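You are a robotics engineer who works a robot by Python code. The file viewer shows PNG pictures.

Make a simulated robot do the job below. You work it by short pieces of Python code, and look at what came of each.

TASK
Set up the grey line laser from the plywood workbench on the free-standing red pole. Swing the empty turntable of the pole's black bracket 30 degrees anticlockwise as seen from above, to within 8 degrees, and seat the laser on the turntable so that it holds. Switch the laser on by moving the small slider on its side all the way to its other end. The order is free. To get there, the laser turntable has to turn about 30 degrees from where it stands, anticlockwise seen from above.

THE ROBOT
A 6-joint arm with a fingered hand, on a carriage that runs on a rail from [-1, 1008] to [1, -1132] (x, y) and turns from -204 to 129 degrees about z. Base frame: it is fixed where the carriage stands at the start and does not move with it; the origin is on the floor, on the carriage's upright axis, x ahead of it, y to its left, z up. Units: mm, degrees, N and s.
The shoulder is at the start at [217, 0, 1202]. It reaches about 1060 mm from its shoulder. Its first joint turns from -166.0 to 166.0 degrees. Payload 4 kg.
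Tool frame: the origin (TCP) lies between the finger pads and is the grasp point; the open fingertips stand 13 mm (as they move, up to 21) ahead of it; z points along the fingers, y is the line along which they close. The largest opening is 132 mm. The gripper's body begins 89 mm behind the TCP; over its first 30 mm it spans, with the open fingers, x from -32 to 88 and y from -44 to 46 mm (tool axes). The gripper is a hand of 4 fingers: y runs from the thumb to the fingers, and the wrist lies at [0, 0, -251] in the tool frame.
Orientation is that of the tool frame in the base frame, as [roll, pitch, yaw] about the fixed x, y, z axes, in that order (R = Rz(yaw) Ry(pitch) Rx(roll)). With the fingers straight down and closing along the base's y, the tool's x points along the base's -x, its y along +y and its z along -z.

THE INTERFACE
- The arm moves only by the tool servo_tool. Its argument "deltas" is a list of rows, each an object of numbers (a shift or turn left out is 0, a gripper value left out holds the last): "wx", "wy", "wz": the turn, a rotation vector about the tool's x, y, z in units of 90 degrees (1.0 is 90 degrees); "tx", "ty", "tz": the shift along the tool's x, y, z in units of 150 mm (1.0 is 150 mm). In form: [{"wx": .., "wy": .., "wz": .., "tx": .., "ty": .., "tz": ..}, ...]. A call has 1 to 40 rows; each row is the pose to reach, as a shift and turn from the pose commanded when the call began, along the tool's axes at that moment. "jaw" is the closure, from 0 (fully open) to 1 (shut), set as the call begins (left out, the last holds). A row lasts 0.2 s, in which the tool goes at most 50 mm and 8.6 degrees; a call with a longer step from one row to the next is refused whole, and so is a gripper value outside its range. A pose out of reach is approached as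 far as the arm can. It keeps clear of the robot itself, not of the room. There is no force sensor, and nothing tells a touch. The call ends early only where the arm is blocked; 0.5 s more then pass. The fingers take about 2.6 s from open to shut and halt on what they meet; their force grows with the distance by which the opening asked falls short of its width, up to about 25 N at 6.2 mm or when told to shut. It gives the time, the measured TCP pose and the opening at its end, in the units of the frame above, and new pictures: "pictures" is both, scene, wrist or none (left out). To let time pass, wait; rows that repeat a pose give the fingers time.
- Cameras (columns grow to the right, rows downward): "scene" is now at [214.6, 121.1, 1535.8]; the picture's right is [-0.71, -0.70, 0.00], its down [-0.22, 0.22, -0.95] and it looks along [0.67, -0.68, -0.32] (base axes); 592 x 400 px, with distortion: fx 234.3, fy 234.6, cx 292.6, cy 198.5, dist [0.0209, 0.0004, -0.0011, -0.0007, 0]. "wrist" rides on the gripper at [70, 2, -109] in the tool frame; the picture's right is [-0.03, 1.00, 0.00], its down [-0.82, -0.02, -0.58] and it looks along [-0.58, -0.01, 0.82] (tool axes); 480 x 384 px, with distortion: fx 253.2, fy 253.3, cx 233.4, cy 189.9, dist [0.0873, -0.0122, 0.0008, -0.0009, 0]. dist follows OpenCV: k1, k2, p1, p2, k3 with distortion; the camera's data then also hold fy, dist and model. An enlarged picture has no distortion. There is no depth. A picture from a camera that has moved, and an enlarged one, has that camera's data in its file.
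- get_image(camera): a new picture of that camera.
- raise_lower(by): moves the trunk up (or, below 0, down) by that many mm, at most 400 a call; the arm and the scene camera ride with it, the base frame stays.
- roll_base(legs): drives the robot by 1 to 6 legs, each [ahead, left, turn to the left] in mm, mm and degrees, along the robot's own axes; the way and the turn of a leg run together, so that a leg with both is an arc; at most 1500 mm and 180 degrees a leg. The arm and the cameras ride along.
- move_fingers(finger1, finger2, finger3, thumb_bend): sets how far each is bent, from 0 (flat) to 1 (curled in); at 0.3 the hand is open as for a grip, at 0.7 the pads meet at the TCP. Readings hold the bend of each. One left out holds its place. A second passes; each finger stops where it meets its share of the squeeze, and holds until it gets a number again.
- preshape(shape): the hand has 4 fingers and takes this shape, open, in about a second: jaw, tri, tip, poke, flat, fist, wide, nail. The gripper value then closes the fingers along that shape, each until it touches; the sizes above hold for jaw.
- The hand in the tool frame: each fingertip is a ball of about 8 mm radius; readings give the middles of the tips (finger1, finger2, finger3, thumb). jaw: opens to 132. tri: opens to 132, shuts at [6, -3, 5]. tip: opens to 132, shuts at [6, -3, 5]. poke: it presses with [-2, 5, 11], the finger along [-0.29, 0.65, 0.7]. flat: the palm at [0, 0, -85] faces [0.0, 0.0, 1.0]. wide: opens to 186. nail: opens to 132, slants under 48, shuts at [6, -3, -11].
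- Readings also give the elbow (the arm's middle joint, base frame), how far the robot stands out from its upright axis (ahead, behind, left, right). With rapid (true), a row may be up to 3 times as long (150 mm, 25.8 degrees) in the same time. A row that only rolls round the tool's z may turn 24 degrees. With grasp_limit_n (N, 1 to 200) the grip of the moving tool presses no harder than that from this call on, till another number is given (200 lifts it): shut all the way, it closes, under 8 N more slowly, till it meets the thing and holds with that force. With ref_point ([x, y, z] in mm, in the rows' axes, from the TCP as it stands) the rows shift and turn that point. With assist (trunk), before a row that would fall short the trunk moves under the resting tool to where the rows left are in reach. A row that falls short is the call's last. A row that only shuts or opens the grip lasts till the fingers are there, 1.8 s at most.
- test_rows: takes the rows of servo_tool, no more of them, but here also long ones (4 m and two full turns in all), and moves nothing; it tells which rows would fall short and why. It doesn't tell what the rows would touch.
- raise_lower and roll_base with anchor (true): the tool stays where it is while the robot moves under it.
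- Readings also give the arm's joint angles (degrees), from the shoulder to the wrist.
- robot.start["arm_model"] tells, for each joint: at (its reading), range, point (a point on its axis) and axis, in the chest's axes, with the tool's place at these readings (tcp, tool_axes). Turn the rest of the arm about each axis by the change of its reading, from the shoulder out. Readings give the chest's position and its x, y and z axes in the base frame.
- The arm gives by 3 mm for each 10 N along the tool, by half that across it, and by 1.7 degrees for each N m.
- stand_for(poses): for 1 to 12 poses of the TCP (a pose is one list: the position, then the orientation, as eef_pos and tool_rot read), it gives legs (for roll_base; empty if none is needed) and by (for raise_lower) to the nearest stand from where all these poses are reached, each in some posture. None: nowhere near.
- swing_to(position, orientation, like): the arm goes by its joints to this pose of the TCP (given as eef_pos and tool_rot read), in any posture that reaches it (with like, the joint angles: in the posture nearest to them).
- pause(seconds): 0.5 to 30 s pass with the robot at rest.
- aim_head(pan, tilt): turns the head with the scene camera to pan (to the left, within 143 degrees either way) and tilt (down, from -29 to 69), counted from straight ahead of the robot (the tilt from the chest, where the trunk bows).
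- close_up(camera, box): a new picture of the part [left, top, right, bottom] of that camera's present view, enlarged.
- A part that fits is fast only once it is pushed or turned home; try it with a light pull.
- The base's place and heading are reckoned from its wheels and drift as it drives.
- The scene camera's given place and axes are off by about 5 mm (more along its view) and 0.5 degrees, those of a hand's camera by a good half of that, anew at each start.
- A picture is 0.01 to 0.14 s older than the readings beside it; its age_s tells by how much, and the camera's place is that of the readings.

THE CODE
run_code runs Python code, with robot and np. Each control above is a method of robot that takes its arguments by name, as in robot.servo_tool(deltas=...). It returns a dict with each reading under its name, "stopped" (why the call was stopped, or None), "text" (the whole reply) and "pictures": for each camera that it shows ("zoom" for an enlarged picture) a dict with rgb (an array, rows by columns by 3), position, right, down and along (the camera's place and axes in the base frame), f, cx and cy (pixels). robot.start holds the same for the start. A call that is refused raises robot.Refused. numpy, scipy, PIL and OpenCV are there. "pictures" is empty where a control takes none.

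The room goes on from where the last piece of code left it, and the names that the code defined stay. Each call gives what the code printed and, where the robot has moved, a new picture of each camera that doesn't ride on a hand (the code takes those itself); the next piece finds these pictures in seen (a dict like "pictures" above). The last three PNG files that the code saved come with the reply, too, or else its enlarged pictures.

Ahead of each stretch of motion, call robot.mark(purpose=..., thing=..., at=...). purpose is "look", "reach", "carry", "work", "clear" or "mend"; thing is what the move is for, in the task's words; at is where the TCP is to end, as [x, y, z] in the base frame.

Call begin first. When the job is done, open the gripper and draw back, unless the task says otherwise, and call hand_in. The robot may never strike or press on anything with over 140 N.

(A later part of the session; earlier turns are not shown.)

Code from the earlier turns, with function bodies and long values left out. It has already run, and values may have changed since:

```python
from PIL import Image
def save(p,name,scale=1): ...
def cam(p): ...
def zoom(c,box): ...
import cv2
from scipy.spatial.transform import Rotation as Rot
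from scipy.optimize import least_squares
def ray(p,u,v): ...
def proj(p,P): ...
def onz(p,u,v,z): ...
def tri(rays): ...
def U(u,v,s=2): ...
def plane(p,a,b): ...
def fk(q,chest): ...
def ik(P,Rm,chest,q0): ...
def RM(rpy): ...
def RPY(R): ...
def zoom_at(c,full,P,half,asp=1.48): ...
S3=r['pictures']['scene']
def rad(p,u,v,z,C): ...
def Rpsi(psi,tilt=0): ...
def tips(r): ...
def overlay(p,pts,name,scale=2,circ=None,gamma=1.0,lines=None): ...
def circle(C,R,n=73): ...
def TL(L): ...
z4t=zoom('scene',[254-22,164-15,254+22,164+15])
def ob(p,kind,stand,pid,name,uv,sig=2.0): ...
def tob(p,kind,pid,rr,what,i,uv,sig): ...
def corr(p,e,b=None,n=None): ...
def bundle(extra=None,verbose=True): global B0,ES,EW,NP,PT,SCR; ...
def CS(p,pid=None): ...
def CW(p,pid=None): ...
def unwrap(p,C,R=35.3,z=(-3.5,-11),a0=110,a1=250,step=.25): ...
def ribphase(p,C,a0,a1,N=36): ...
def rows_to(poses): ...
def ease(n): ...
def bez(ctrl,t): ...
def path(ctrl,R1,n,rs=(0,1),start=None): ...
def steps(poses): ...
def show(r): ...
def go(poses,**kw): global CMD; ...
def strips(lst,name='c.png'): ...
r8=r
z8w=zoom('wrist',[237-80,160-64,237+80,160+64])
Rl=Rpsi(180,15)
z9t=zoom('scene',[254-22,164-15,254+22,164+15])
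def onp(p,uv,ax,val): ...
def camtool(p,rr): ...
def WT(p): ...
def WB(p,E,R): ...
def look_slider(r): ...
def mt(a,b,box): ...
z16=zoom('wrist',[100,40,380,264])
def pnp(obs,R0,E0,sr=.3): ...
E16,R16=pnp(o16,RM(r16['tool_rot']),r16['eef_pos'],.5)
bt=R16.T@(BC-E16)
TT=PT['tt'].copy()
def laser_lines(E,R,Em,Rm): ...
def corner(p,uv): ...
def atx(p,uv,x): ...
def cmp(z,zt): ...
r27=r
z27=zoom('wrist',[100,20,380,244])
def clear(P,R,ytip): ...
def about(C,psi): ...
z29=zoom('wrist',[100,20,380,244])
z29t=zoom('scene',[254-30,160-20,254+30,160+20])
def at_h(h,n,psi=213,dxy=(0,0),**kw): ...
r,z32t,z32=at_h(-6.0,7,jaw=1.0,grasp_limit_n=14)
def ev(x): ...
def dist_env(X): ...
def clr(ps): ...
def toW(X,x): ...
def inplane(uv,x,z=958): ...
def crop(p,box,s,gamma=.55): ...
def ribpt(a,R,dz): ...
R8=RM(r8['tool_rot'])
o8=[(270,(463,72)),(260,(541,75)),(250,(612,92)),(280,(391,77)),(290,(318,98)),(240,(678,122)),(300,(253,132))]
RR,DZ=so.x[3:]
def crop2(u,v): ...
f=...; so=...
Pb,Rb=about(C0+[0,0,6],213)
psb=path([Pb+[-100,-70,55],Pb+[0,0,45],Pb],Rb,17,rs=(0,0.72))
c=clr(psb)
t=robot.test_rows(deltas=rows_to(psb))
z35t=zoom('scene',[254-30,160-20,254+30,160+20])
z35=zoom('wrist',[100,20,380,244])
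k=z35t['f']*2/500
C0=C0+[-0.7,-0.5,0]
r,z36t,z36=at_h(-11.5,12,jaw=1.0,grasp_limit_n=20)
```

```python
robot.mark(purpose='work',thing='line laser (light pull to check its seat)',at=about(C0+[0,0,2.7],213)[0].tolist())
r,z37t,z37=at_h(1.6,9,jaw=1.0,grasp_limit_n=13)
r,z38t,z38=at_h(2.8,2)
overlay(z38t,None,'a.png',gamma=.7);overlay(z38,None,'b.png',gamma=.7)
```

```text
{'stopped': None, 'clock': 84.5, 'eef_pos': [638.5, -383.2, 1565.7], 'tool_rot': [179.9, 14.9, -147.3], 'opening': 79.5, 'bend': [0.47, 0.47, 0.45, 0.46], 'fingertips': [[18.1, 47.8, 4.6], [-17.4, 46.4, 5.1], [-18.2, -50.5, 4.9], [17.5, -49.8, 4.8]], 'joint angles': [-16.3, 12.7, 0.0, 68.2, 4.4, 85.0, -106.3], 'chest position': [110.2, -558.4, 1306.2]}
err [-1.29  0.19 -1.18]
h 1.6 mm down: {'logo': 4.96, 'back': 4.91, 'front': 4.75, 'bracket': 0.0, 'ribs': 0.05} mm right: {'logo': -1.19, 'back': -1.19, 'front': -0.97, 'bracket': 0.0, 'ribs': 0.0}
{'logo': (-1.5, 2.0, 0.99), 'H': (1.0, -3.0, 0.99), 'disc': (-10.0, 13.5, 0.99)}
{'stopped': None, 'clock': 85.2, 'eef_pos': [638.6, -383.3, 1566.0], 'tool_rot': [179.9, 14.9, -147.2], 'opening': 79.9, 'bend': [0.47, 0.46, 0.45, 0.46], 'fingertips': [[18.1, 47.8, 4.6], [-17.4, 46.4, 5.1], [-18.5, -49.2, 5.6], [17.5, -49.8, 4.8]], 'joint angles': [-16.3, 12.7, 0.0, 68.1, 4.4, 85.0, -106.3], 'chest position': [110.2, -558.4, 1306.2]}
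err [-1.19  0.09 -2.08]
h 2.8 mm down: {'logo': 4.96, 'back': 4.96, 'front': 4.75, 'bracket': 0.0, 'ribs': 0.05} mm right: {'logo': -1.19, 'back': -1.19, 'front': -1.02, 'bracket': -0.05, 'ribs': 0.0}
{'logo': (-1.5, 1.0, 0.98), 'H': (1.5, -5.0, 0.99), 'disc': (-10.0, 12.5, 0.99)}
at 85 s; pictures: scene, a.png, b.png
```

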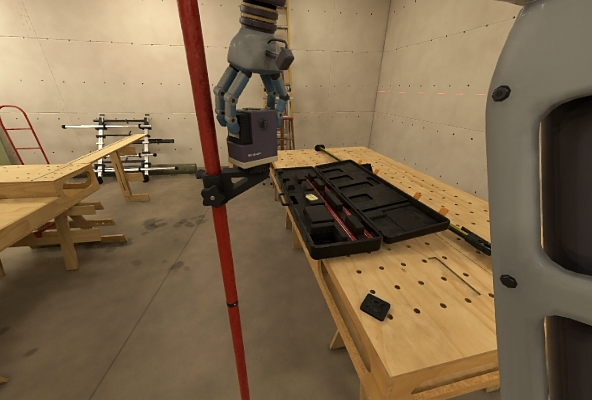

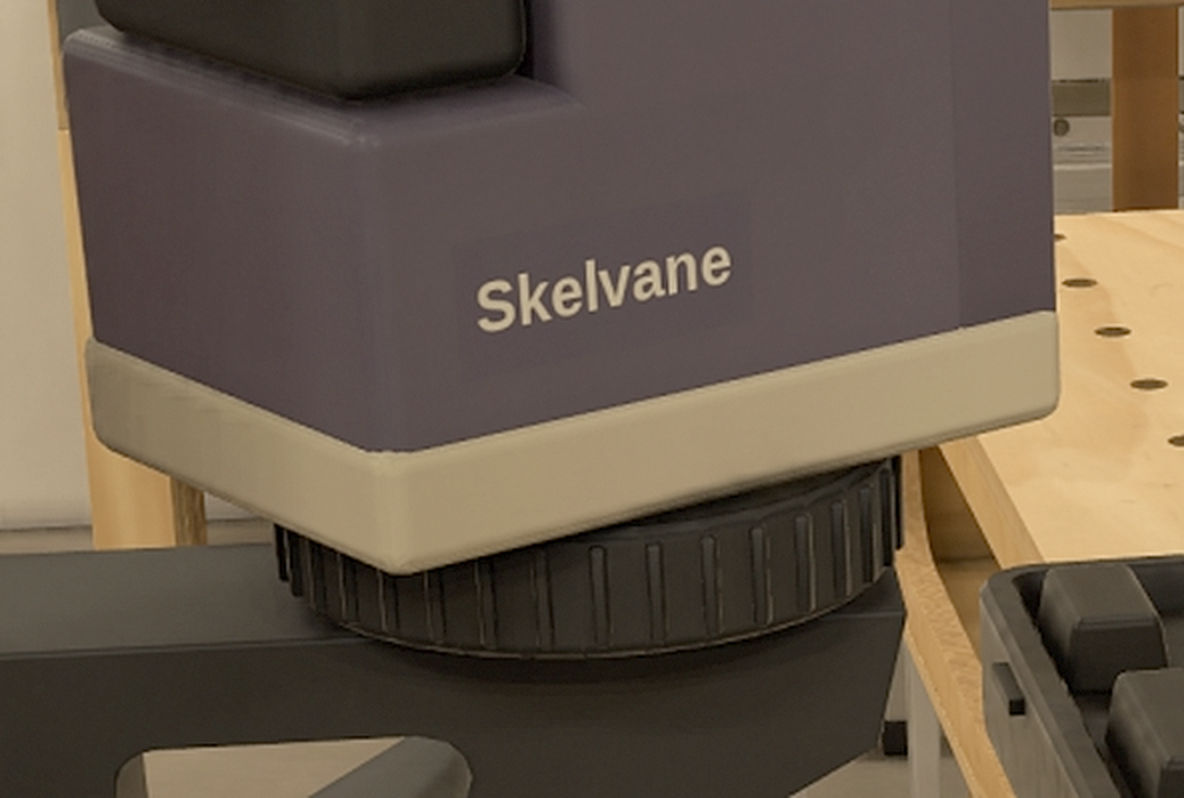

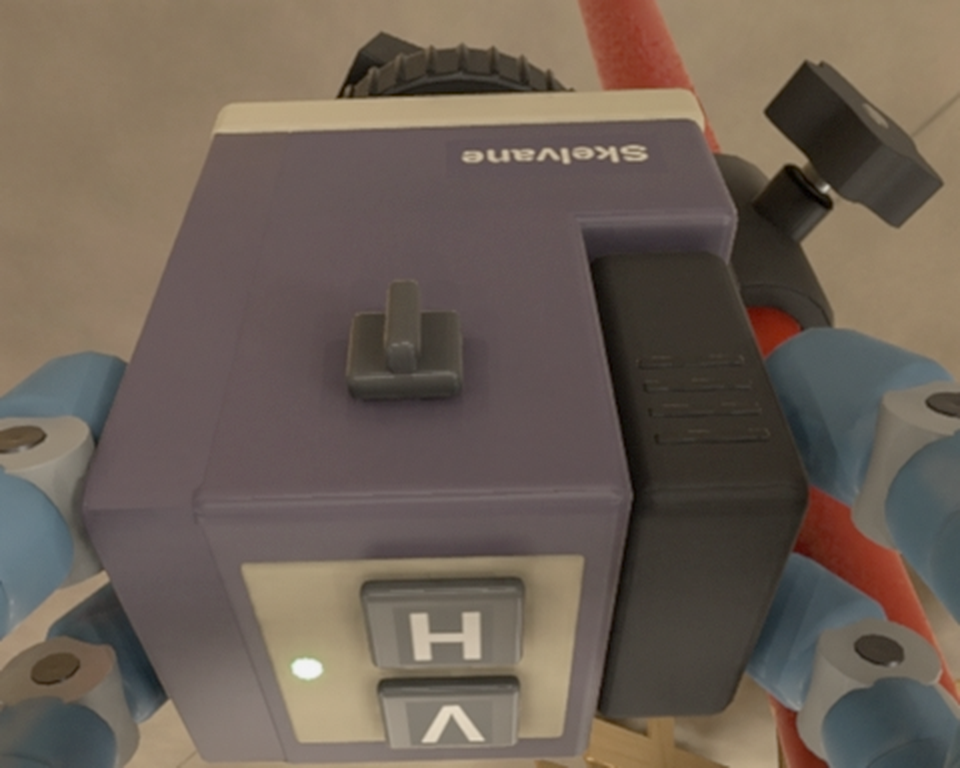

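```python
Pr,Rr=about(C0+[0,0,1.0],213)
Pend=np.array([545,-490,1635.])
robot.mark(purpose='clear',thing='line laser',at=Pend.tolist())
out=np.array([np.cos(np.radians(213)),np.sin(np.radians(213)),0])
hold=[(Pr,Rr)]*4
Pup=Pr+out*32+[0,0,56]
up=path([Pup],Rr,7,start=[Pr,Rr])
print([np.round(clear(P,R,57)[0].min(),1) for P,R in [hold[0]]+up])
t=robot.test_rows(deltas=rows_to(hold+up+[(Pend,Rr)]));print(t['text'])
assert 'every row is in reach' in t['text']
r=go(hold+up,jaw=0.26,pictures='wrist');r39=r
z39=zoom('wrist',[100,20,380,244])
r=go(path([Pup+out*30+[0,0,15],Pend],Rr,8),jaw=0.0,pictures='wrist');r40=r
z40t=zoom('scene',[254-30,160-20,254+30,160+20]);z40s=zoom('scene',[245-60,135-40,245+60,135+40])
print({n:np.array(mt(z38t,z40t,b))/k for n,b in[('logo',(470,230,740,340)),('back',(330,420,470,490)),('ribs',(420,580,760,665)),('bracket',(820,600,930,700))]})
overlay(z40s,None,'a.png',gamma=.7);overlay(z39,None,'b.png',gamma=.7);save(r['pictures']['wrist'],'c.png',2)
```

```text
[np.float64(7.1), np.float64(8.6), np.float64(12.7), np.float64(18.5), np.float64(25.1), np.float64(31.1), np.float64(35.4), np.float64(37.1)]
every row is in reach
fingertips at the last pose, as now bent (base frame): [[506.0, -459.0, 1626.0], [535.0, -441.0, 1635.0], [587.0, -521.0, 1635.0], [559.0, -541.0, 1626.0]]
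{'stopped': None, 'clock': 88.0, 'eef_pos': [612.6, -400.0, 1622.1], 'tool_rot': [180.0, 15.0, -147.2], 'opening': 98.9, 'bend': [0.4, 0.4, 0.4, 0.4], 'fingertips': [[18.4, 57.2, 4.5], [-18.1, 57.1, 5.1], [-17.7, -57.2, 4.5], [18.2, -57.0, 5.8]], 'joint angles': [-15.2, 11.0, 0.0, 61.5, 4.6, 93.4, -106.7], 'chest position': [110.1, -558.4, 1306.3]}
err [-0.35  0.82 -0.18]
{'stopped': None, 'clock': 89.8, 'eef_pos': [545.1, -490.6, 1634.9], 'tool_rot': [179.9, 15.0, -147.2], 'opening': 131.8, 'bend': [0.3, 0.3, 0.3, 0.3], 'fingertips': [[17.8, 73.9, 5.6], [-18.3, 73.9, 6.5], [-18.5, -73.4, 5.0], [17.4, -74.8, 4.8]], 'joint angles': [-4.9, -0.5, 0.0, 73.5, 7.1, 93.8, -116.6], 'chest position': [110.0, -558.4, 1306.3]}
err [ 0.1 -0.6 -0.1]
{'logo': array([0.  , 0.05, 0.11]), 'back': array([0.  , 0.05, 0.11]), 'ribs': array([0.  , 0.05, 0.1 ]), 'bracket': array([0.  , 0.  , 0.11])}
at 90 s; pictures: scene, a.png, b.png, c.png
```

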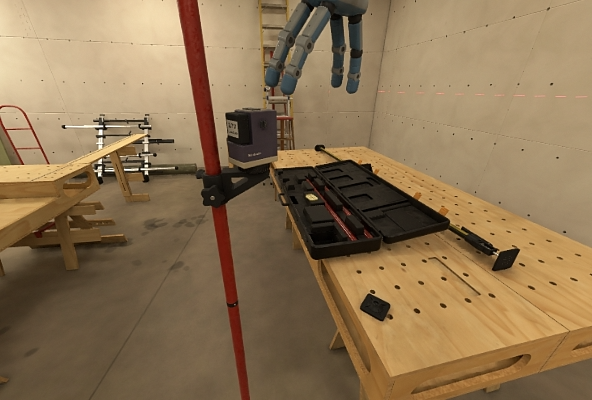

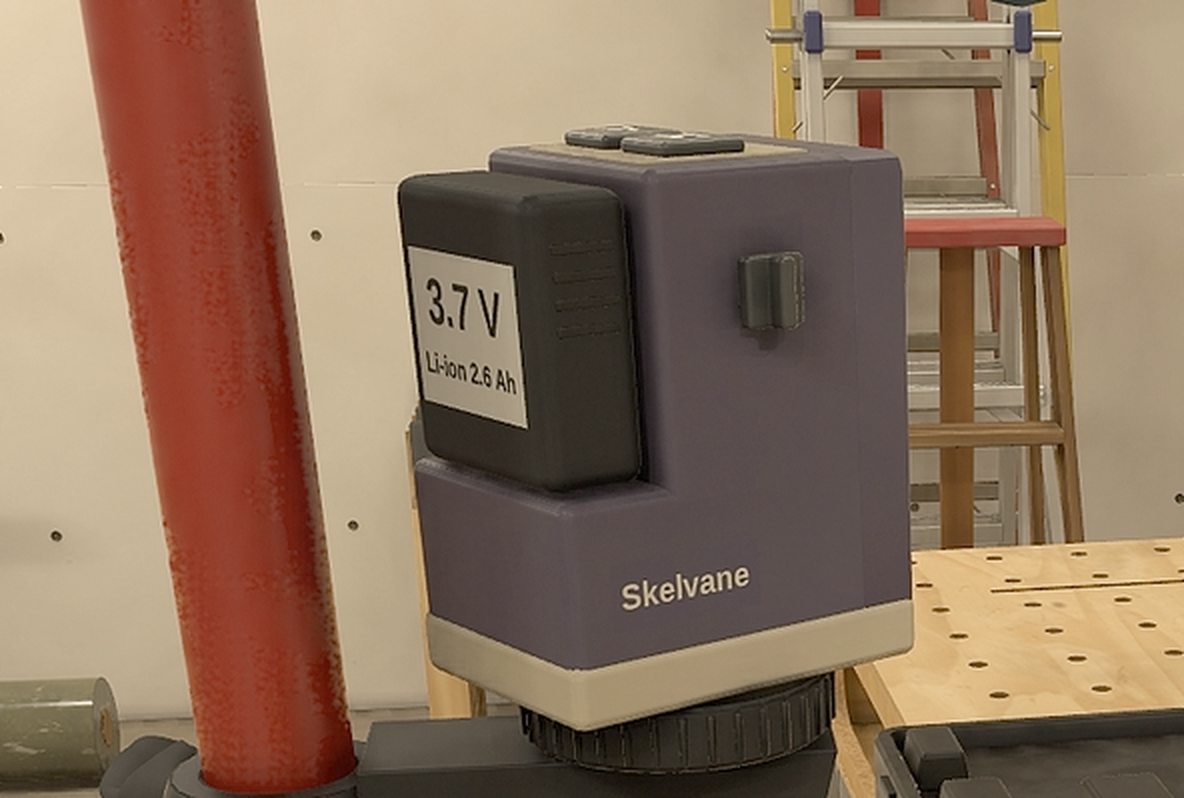

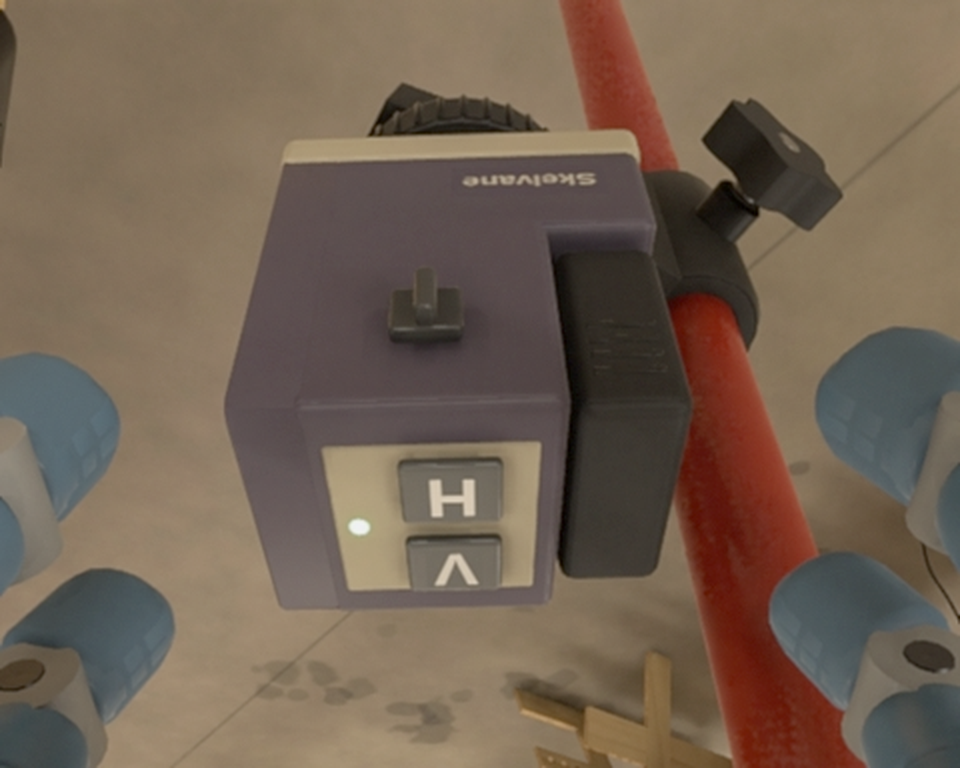

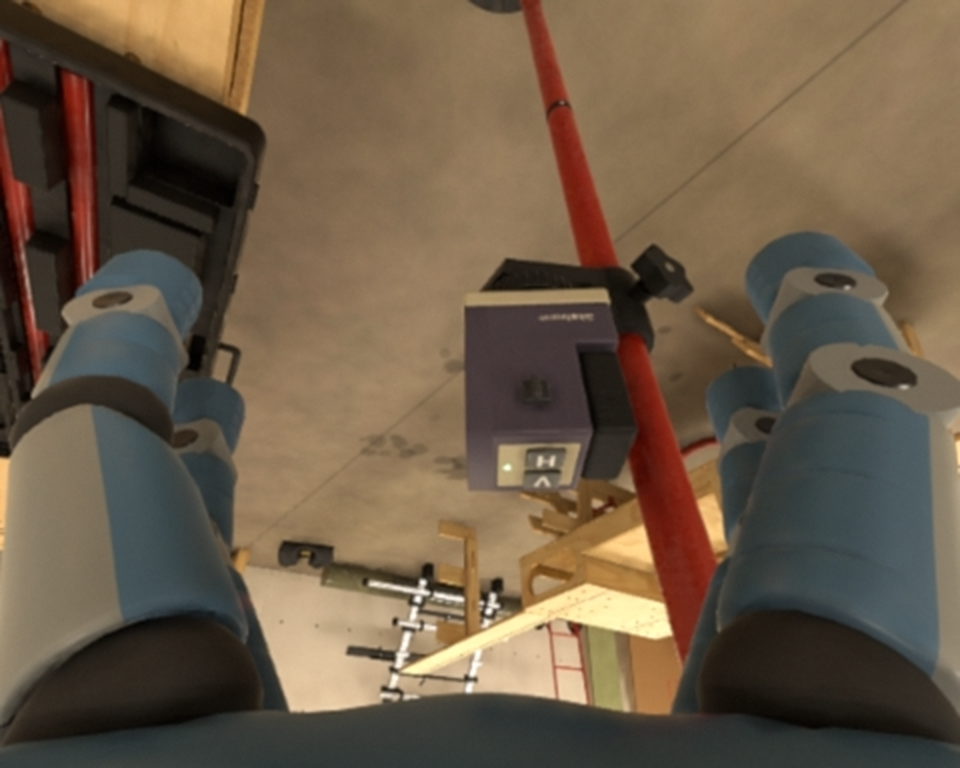

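```python
o39=[(z39,'kp_fr',(322,446)),(z39,'kp_br',(542,441)),(z39,'kp_fl',(348,591)),(z39,'kp_bl',(532,586)),(z39,'led',(359,527)),(z39,'notch',(543,226))]
E39,R39=pnp(o39,Rl,[750,-760,1100],.8)
print('ridge now',onp(WB(z39,E39,R39),(425,269),0,PT['rb'][0]),'at end stop',onp(WB(z16,E16,R16),(398,222),0,PT['rb'][0]),'at start',PT['rb'])
z41=zoom('scene',[254-22,164-15,254+22,164+15])
ims=[]
for p in(z4t,z9t,z41):
    a,g=unwrap(CS(p,'S3'),TT,z=(-7,-11.5),a0=140,a1=230);g=g-g.mean();ims.append(cv2.resize(np.clip(128+g*12,0,255).astype(np.uint8),None,fx=3,fy=4))
Image.fromarray(np.vstack(ims)).save('a.png')
S=robot.get_image(camera='scene')['pictures']['scene']
Image.fromarray(np.hstack([S3['rgb'],S['rgb']])).save('b.png')
```

```text
[ 747.45 -760.57 1098.43   -0.04    0.31    0.16] [ 0.05  0.46 -0.15  0.01 -0.28 -0.44  0.38  0.07  0.1  -0.13 -0.08 -0.26 -0.06  0.39  0.2 ]
ridge now [ 741.97 -767.64 1032.95] at end stop [ 741.97 -767.53 1032.74] at start [ 741.97 -755.39 1032.56]
at 90 s; pictures: a.png, b.png
```

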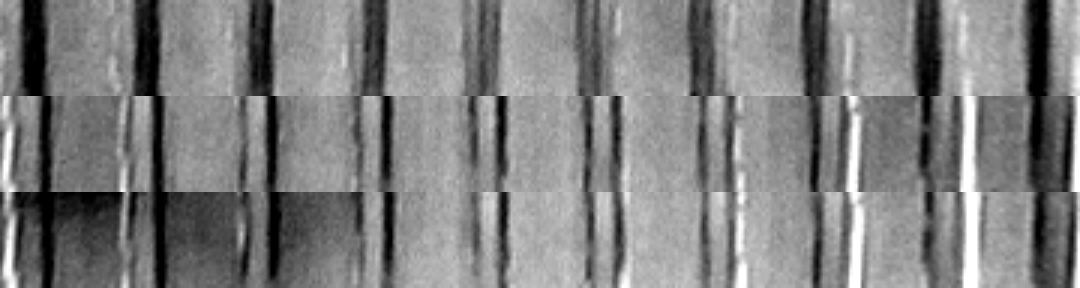

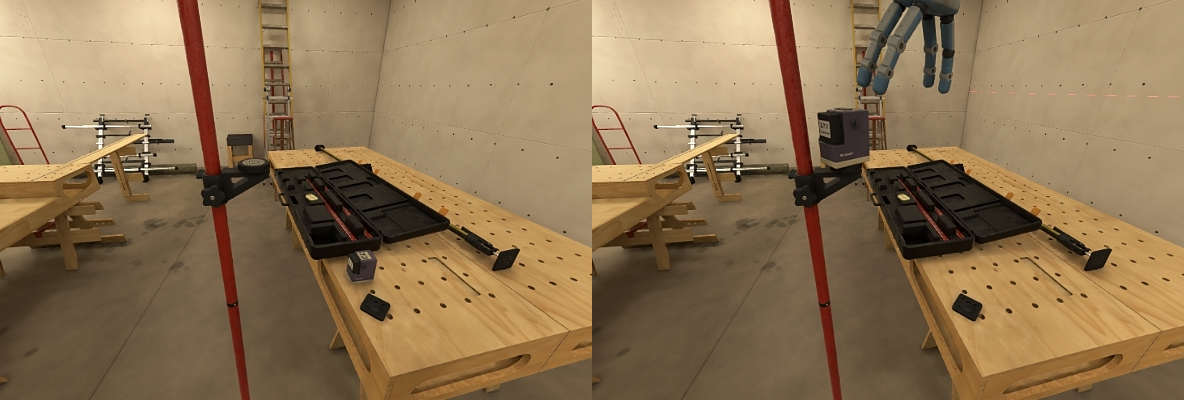

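Request:
hand_in()

```text
Handed in.
```

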